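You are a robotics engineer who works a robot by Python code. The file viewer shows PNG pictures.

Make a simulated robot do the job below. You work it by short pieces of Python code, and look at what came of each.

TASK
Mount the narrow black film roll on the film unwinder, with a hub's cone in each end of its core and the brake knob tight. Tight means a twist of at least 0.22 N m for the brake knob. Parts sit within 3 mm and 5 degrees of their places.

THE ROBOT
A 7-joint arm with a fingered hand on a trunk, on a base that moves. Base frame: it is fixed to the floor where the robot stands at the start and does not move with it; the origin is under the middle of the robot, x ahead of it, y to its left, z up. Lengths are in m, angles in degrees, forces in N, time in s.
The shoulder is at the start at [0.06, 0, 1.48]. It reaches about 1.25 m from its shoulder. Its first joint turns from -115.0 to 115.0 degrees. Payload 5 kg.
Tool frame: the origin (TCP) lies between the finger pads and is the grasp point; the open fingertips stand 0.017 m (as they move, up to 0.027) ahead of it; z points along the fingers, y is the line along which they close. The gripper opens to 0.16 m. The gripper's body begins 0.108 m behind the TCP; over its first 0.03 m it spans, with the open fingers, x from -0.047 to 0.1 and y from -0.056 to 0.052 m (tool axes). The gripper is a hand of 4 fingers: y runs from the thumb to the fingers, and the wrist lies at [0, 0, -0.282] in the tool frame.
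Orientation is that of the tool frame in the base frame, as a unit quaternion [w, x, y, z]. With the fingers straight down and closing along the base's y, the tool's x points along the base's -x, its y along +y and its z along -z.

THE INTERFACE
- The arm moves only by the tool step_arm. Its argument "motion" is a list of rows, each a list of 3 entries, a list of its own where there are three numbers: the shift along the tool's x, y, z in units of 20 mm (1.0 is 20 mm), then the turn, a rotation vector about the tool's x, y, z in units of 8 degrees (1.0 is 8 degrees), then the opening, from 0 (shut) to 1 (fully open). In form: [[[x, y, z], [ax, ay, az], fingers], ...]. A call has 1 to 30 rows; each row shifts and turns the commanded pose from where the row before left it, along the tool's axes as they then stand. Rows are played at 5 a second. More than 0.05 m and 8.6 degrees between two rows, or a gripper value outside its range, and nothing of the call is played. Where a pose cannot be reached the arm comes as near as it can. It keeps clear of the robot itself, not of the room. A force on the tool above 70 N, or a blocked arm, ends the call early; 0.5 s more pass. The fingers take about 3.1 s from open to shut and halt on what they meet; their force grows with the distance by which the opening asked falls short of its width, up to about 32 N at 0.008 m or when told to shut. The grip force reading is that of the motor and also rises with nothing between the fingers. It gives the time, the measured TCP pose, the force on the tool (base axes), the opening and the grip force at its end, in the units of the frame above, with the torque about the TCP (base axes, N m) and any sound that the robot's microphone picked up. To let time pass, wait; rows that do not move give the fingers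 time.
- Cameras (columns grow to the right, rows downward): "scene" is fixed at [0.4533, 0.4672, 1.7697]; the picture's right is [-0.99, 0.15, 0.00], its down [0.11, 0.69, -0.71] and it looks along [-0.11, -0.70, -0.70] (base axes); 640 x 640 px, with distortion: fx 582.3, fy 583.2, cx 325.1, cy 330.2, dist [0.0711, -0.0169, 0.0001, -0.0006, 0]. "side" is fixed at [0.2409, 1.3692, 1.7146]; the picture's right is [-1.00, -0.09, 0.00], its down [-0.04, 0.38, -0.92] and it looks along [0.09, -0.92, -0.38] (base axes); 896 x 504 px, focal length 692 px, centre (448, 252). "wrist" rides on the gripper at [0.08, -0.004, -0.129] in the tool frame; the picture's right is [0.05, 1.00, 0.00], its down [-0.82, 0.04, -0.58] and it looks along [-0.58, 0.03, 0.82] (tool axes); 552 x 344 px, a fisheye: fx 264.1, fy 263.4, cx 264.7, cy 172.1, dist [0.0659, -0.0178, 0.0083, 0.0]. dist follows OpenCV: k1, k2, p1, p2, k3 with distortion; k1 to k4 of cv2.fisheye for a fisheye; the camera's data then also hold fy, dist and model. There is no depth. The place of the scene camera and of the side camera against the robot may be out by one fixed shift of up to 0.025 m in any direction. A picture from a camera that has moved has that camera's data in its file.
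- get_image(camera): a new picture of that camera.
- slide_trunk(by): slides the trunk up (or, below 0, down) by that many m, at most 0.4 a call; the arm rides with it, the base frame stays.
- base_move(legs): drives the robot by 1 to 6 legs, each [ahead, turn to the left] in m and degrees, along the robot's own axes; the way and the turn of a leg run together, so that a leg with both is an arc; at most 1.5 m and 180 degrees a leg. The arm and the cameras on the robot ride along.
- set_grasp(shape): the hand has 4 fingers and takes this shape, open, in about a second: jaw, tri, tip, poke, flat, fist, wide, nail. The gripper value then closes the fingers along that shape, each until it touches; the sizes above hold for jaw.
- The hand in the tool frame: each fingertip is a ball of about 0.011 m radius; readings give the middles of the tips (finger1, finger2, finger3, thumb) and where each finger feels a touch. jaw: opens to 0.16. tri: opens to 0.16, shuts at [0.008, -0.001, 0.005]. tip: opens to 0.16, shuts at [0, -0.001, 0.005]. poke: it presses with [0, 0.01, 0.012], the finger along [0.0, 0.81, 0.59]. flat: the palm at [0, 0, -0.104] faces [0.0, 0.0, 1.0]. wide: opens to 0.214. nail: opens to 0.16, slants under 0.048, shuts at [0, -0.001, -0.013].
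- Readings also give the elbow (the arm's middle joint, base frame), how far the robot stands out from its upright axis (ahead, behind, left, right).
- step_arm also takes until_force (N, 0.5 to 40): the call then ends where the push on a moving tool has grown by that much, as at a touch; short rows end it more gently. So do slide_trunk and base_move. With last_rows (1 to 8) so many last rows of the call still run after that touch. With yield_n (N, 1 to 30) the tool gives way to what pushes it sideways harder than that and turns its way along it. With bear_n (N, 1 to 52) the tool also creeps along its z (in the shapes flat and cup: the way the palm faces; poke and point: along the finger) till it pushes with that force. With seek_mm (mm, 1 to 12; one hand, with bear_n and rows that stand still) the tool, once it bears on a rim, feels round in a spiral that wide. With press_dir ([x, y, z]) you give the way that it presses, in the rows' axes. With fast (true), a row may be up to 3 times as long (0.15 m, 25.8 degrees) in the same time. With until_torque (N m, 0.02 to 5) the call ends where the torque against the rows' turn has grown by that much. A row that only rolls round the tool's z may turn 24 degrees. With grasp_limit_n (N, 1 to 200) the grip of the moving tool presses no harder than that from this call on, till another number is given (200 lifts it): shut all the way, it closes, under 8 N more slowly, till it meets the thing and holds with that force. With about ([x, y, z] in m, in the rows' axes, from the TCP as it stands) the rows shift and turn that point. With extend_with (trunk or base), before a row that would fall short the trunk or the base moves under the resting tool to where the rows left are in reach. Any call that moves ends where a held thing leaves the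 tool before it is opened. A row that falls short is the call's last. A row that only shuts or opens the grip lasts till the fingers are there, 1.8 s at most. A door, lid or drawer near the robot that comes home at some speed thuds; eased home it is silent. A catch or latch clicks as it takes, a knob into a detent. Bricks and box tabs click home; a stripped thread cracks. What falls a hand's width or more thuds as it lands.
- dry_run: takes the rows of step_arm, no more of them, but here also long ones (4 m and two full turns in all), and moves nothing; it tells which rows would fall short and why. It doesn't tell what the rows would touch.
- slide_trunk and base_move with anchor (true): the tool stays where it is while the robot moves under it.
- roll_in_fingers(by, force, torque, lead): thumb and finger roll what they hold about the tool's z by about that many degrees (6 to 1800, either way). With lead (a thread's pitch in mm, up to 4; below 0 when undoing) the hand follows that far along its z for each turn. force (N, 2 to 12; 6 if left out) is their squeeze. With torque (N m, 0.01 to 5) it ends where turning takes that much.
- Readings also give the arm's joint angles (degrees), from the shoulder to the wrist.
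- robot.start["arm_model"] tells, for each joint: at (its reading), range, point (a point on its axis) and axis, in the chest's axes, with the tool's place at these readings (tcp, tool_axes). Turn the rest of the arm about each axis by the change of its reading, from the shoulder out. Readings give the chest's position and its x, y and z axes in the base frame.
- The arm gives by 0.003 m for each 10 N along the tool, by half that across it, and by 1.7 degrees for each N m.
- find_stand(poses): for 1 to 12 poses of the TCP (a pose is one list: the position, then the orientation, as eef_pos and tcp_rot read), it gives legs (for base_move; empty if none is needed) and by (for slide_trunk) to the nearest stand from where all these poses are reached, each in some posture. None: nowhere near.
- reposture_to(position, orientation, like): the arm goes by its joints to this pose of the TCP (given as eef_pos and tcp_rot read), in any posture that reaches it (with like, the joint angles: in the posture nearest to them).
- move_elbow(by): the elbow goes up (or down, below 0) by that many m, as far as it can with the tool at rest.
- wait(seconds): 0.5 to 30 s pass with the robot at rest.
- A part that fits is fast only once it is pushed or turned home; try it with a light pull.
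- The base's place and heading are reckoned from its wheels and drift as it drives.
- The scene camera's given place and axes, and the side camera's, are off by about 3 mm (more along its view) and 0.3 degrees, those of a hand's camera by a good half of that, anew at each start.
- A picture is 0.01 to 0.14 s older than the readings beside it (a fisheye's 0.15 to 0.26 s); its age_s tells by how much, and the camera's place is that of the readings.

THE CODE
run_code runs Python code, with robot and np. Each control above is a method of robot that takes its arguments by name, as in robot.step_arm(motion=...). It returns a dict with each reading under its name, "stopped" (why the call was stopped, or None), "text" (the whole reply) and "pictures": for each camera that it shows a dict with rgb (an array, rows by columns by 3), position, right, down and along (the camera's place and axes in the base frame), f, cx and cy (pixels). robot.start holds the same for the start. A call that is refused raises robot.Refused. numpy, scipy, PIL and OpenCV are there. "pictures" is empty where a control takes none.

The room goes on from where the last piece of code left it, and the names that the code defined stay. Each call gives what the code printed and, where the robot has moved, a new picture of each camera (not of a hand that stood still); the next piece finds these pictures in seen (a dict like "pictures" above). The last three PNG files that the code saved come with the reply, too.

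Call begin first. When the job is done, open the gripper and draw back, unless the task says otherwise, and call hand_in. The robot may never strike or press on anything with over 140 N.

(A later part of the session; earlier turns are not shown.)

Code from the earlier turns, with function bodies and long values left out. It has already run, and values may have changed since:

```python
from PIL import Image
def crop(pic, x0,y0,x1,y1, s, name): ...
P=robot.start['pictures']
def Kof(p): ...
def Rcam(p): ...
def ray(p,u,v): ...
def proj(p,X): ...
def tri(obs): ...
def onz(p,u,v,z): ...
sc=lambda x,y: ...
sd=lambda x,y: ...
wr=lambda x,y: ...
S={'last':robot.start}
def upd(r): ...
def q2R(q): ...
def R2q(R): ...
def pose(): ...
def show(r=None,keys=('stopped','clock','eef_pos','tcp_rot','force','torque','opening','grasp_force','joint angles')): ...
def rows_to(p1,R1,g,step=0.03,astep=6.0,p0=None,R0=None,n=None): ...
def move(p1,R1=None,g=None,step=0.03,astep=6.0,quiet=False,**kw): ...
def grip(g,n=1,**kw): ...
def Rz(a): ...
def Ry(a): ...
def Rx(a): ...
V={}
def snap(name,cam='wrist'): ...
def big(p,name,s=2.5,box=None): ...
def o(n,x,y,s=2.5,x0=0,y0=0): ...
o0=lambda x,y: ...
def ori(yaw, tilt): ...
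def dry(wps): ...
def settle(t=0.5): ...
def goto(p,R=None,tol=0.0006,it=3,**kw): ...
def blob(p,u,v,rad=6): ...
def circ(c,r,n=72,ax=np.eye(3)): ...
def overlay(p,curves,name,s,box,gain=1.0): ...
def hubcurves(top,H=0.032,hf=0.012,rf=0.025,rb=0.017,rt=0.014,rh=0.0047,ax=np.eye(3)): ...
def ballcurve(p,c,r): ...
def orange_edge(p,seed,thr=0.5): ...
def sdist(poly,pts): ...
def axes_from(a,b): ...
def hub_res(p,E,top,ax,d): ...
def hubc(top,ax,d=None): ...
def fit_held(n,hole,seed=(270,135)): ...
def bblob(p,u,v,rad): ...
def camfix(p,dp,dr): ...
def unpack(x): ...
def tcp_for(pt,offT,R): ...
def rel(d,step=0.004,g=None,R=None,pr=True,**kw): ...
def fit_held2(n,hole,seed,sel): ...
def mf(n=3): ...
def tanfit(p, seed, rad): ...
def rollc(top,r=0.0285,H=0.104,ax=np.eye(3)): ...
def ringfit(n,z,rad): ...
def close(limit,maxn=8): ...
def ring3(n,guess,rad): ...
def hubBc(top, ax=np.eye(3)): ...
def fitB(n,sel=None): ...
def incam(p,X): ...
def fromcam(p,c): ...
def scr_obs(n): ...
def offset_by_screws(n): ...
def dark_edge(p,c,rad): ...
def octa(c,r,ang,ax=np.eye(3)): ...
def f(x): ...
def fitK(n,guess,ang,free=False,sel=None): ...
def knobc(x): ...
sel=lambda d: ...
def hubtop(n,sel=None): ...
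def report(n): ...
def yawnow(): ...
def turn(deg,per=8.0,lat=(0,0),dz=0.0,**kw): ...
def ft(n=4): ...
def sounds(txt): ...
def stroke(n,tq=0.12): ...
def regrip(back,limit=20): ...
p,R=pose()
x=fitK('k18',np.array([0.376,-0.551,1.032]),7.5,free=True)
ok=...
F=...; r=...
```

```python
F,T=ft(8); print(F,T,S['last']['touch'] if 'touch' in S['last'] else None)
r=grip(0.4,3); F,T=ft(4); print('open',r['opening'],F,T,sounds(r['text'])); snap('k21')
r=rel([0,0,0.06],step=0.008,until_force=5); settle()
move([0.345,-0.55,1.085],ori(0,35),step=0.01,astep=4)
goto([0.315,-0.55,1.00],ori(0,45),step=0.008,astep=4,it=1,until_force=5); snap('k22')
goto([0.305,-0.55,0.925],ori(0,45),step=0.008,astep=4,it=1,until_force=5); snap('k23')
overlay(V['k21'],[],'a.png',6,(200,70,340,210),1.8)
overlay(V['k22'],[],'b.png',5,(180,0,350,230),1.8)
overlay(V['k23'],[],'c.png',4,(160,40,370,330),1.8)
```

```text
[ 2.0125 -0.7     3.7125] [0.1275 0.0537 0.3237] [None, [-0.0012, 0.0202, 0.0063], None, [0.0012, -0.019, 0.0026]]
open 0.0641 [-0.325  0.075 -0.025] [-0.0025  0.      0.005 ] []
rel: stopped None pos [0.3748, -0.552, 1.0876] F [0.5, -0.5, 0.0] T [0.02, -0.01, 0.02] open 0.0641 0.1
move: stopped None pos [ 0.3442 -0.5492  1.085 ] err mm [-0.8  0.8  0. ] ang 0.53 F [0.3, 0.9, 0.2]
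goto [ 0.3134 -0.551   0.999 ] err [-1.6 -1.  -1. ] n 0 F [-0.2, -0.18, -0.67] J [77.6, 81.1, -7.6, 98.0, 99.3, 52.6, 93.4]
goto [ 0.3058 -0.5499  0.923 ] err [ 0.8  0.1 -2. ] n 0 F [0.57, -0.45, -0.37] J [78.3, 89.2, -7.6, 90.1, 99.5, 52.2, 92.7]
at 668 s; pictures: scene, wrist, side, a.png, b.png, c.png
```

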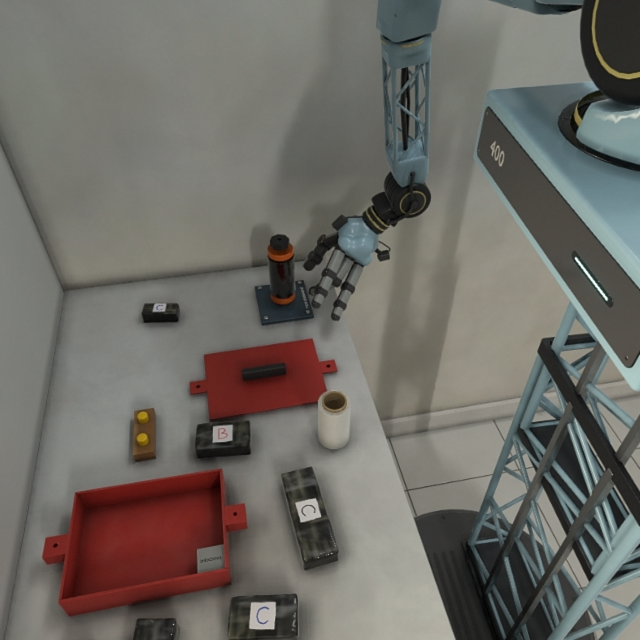

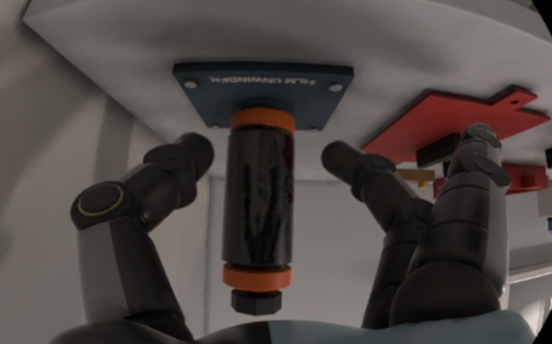

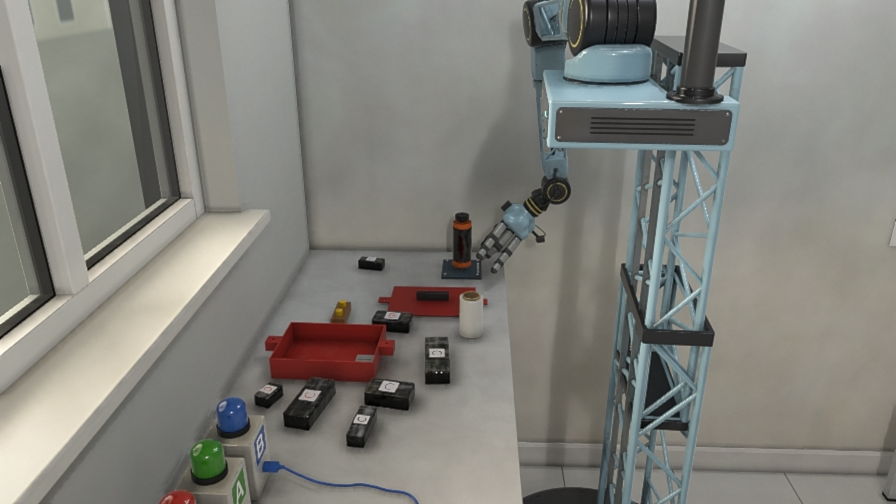

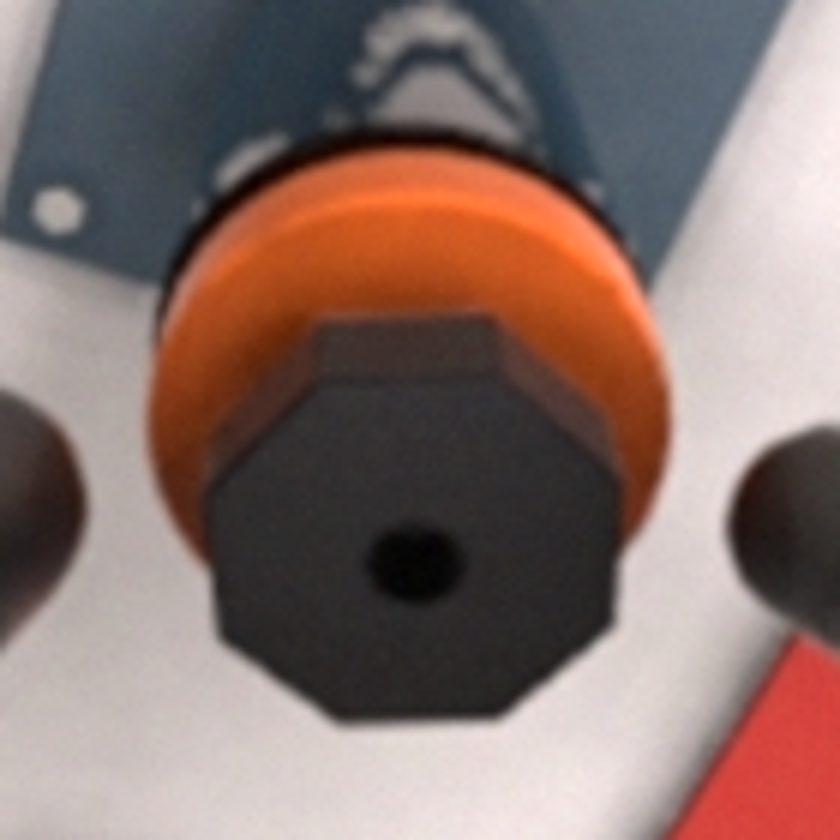

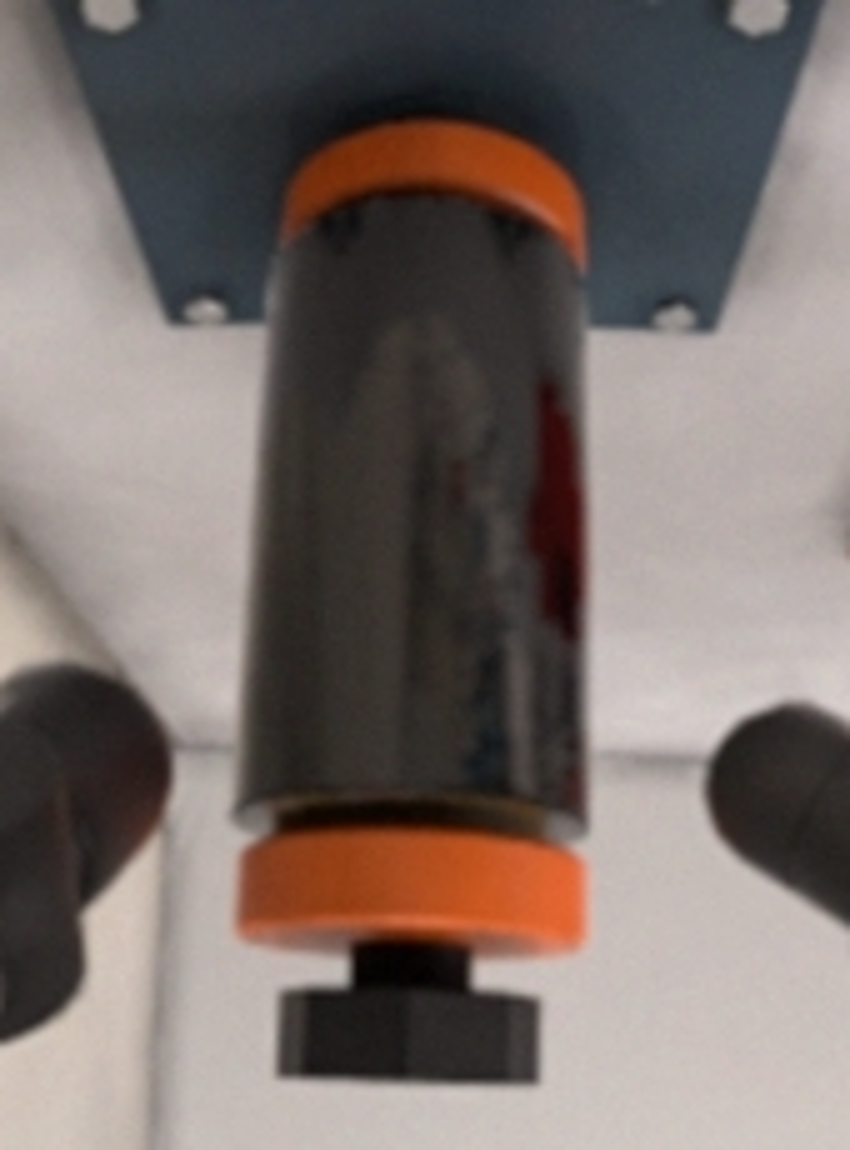

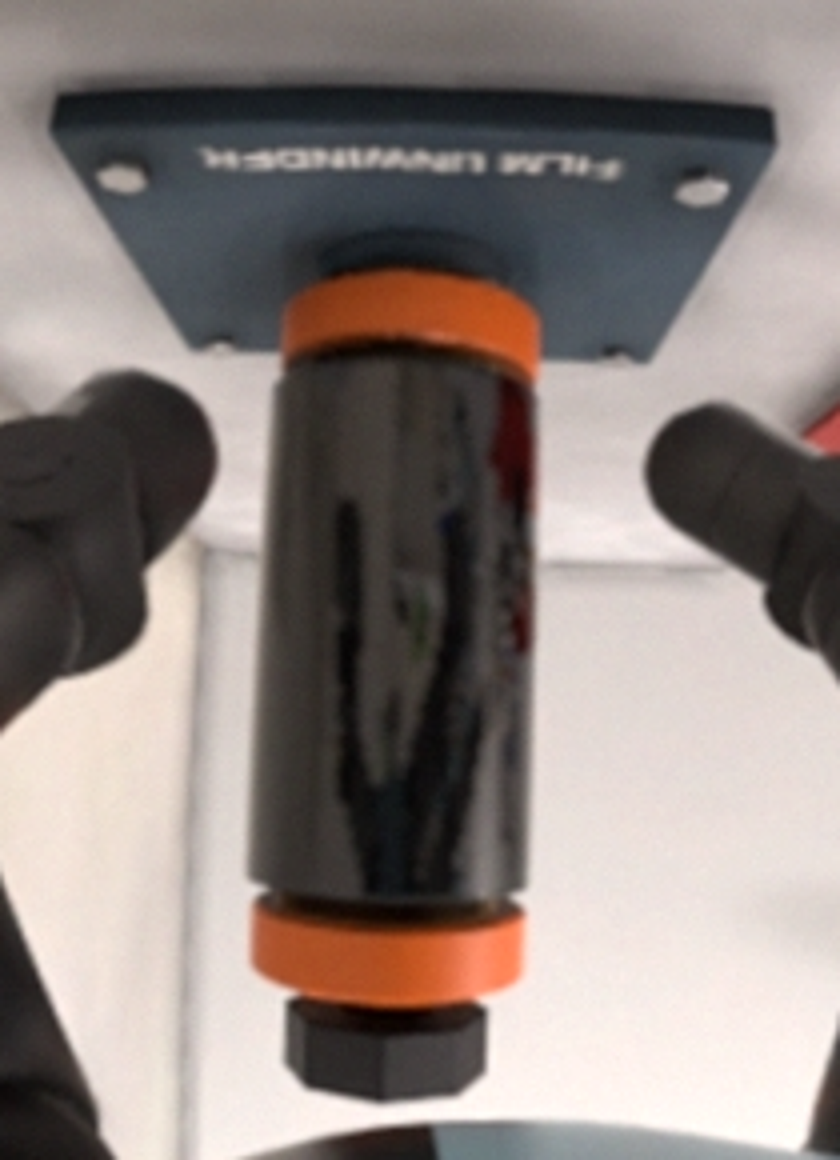

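```python
move([0.28,-0.55,0.96],ori(0,40),step=0.01,astep=3,until_force=6)
move([0.28,-0.53,1.13],ori(0,30),step=0.02,astep=3)
move([0.30,-0.48,1.24],ori(20,0),step=0.02,astep=4)
upd(robot.set_grasp(shape='jaw')); S['g']=1.0; r=grip(1.0,2); r=settle(2); print(r['text'])
a=snap('scF','scene')['rgb']; b=P['scene']['rgb']
W=Image.new('RGB',(1320,1260))
W.paste(Image.fromarray(b).crop((0,220,440,640)).resize((660,630)),(0,0)); W.paste(Image.fromarray(a).crop((0,220,440,640)).resize((660,630)),(660,0))
d=np.abs(a.astype(float)*b.mean()/a.mean()-b).max(2); W.paste(Image.fromarray(np.clip(d*4,0,255).astype(np.uint8)).crop((0,220,440,640)).resize((660,630)),(0,630))
W.save('a.png')
```

```text
move: stopped None pos [ 0.2819 -0.5494  0.9602] err mm [1.9 0.6 0.2] ang 0.21 F [0.9, 0.4, -0.4]
move: stopped None pos [ 0.2783 -0.5297  1.1315] err mm [-1.7  0.3  1.5] ang 0.26 F [-0.3, 1.1, 0.1]
move: stopped None pos [ 0.2999 -0.4817  1.2383] err mm [-0.1 -1.7 -1.7] ang 0.5 F [0.1, -0.3, 0.2]
clock: 678.8
eef_pos: [0.2997, -0.4816, 1.2383]
tcp_rot: [-0.002, -0.176, 0.984, 0.003]
force: [0.0, 0.3, -0.7]
mean force: [-0.02, -0.14, 0.01]
torque: [-0.01, -0.01, 0.01]
opening: 0.1594
grasp_force: 0.1
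shape: jaw
fingertips: [[0.0297, 0.0874, 0.0092], [0.0002, 0.0908, 0.0063], [-0.0295, 0.0911, 0.0058], [-0.0002, -0.0925, 0.0034]]
joint angles: [35.5, 49.8, -33.1, 121.1, 61.3, 28.2, 133.1]
elbow: [0.3748, -0.255, 1.9165]
trunk travel left (down, up): [-0.978, 0.012]
robot x, y, heading: [0.0012, -0.0038, 0.3]
stands out: [0.464, 0.31, 0.35, 0.587]
chest position: [0.0006, -0.0011, 1.6211]
chest axes: [[1.0, 0.0, -0.0001], [0.0, 1.0, 0.0001], [0.0001, -0.0001, 1.0]]
at 679 s; pictures: scene, wrist, side, a.png
```

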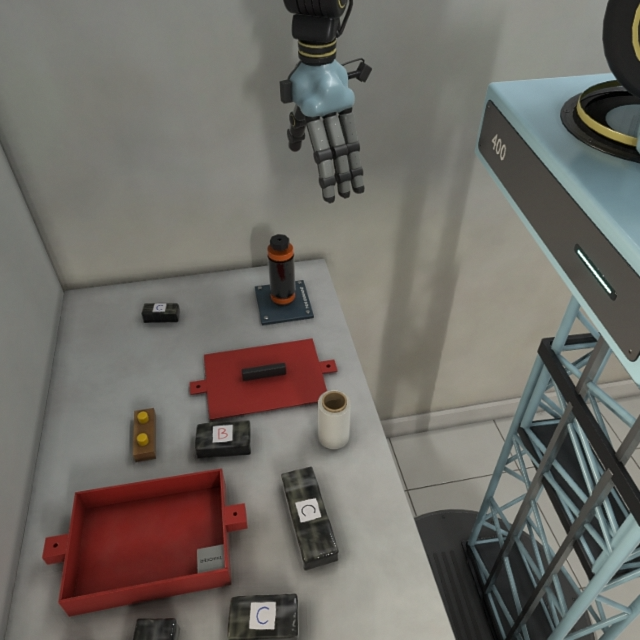

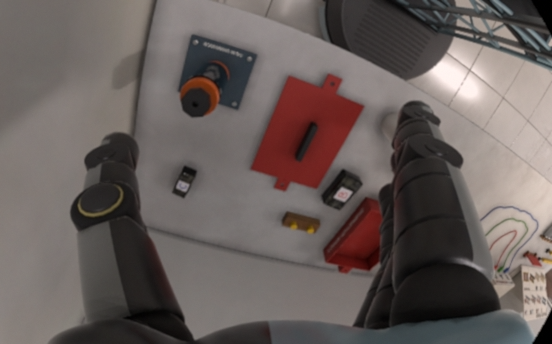

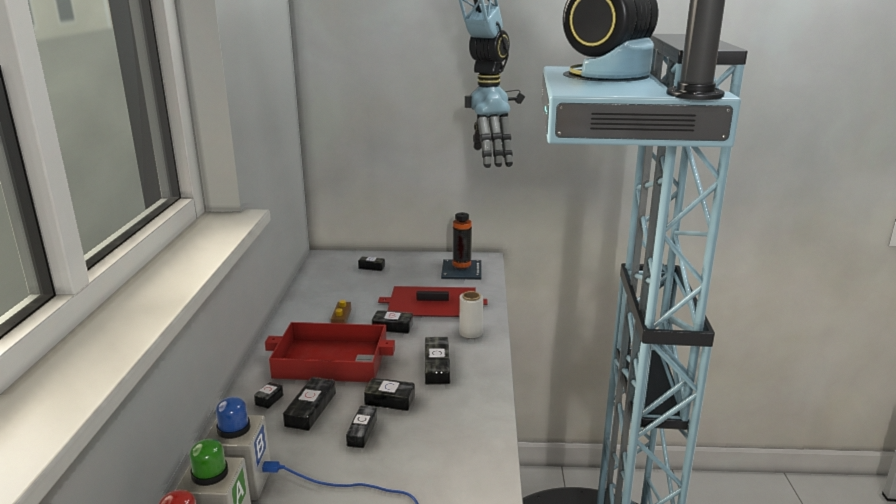

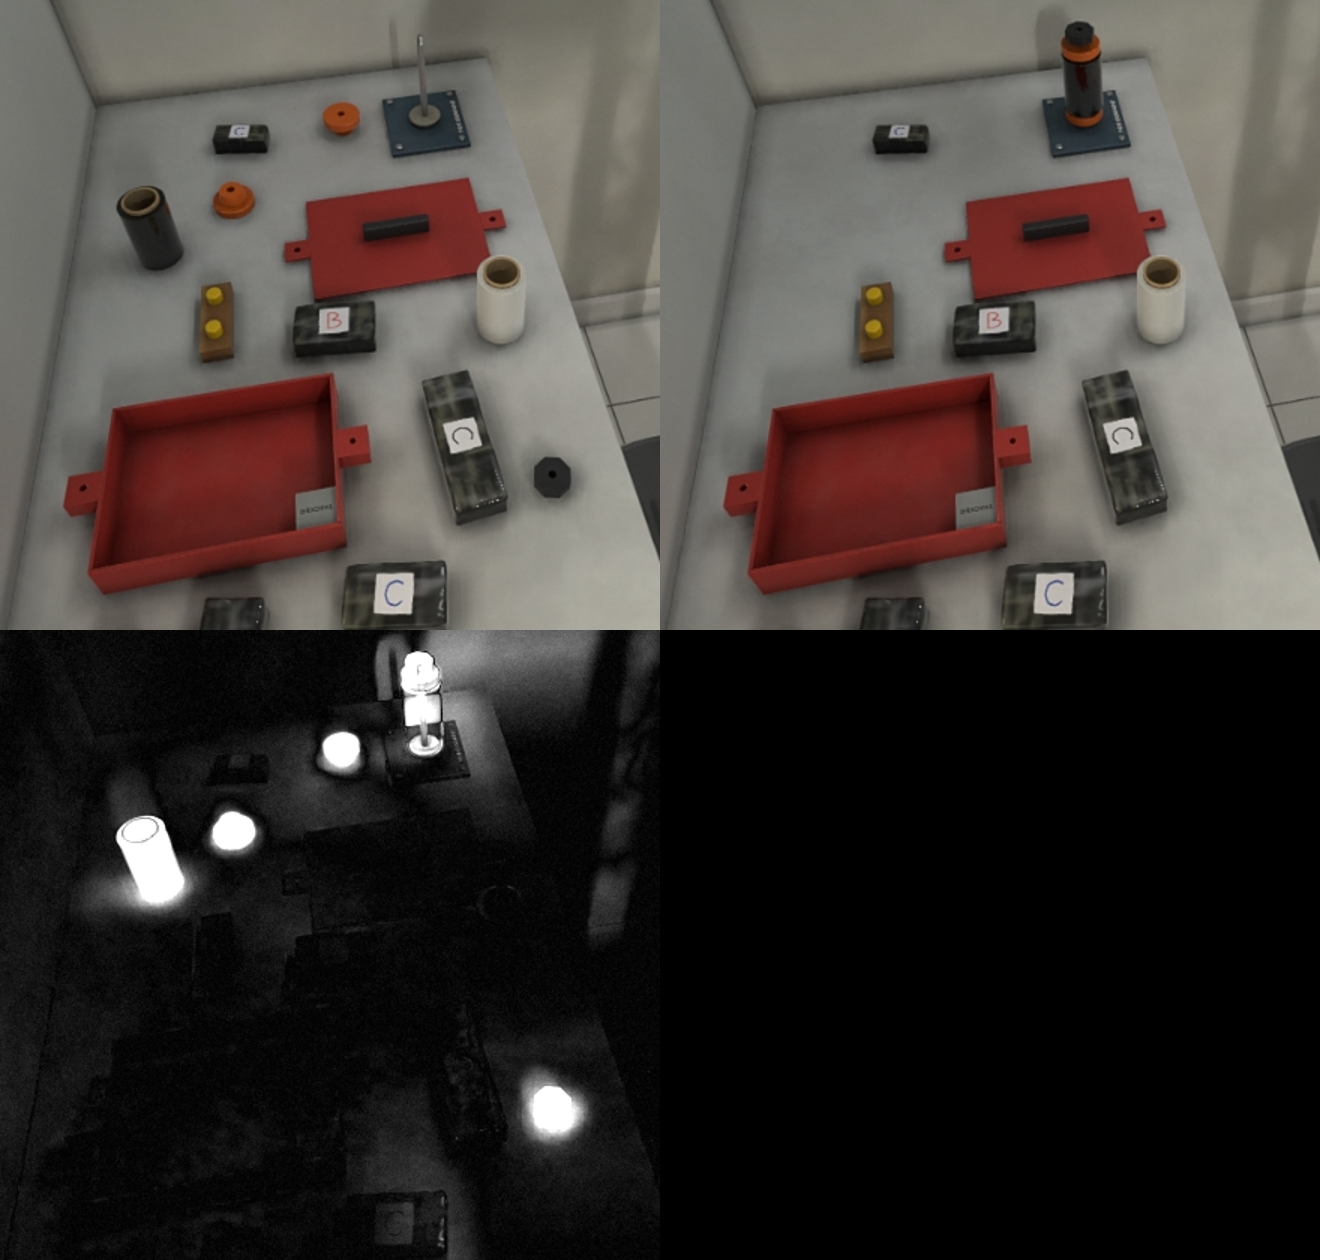

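Request:
hand_in()

```text
Handed in.
```

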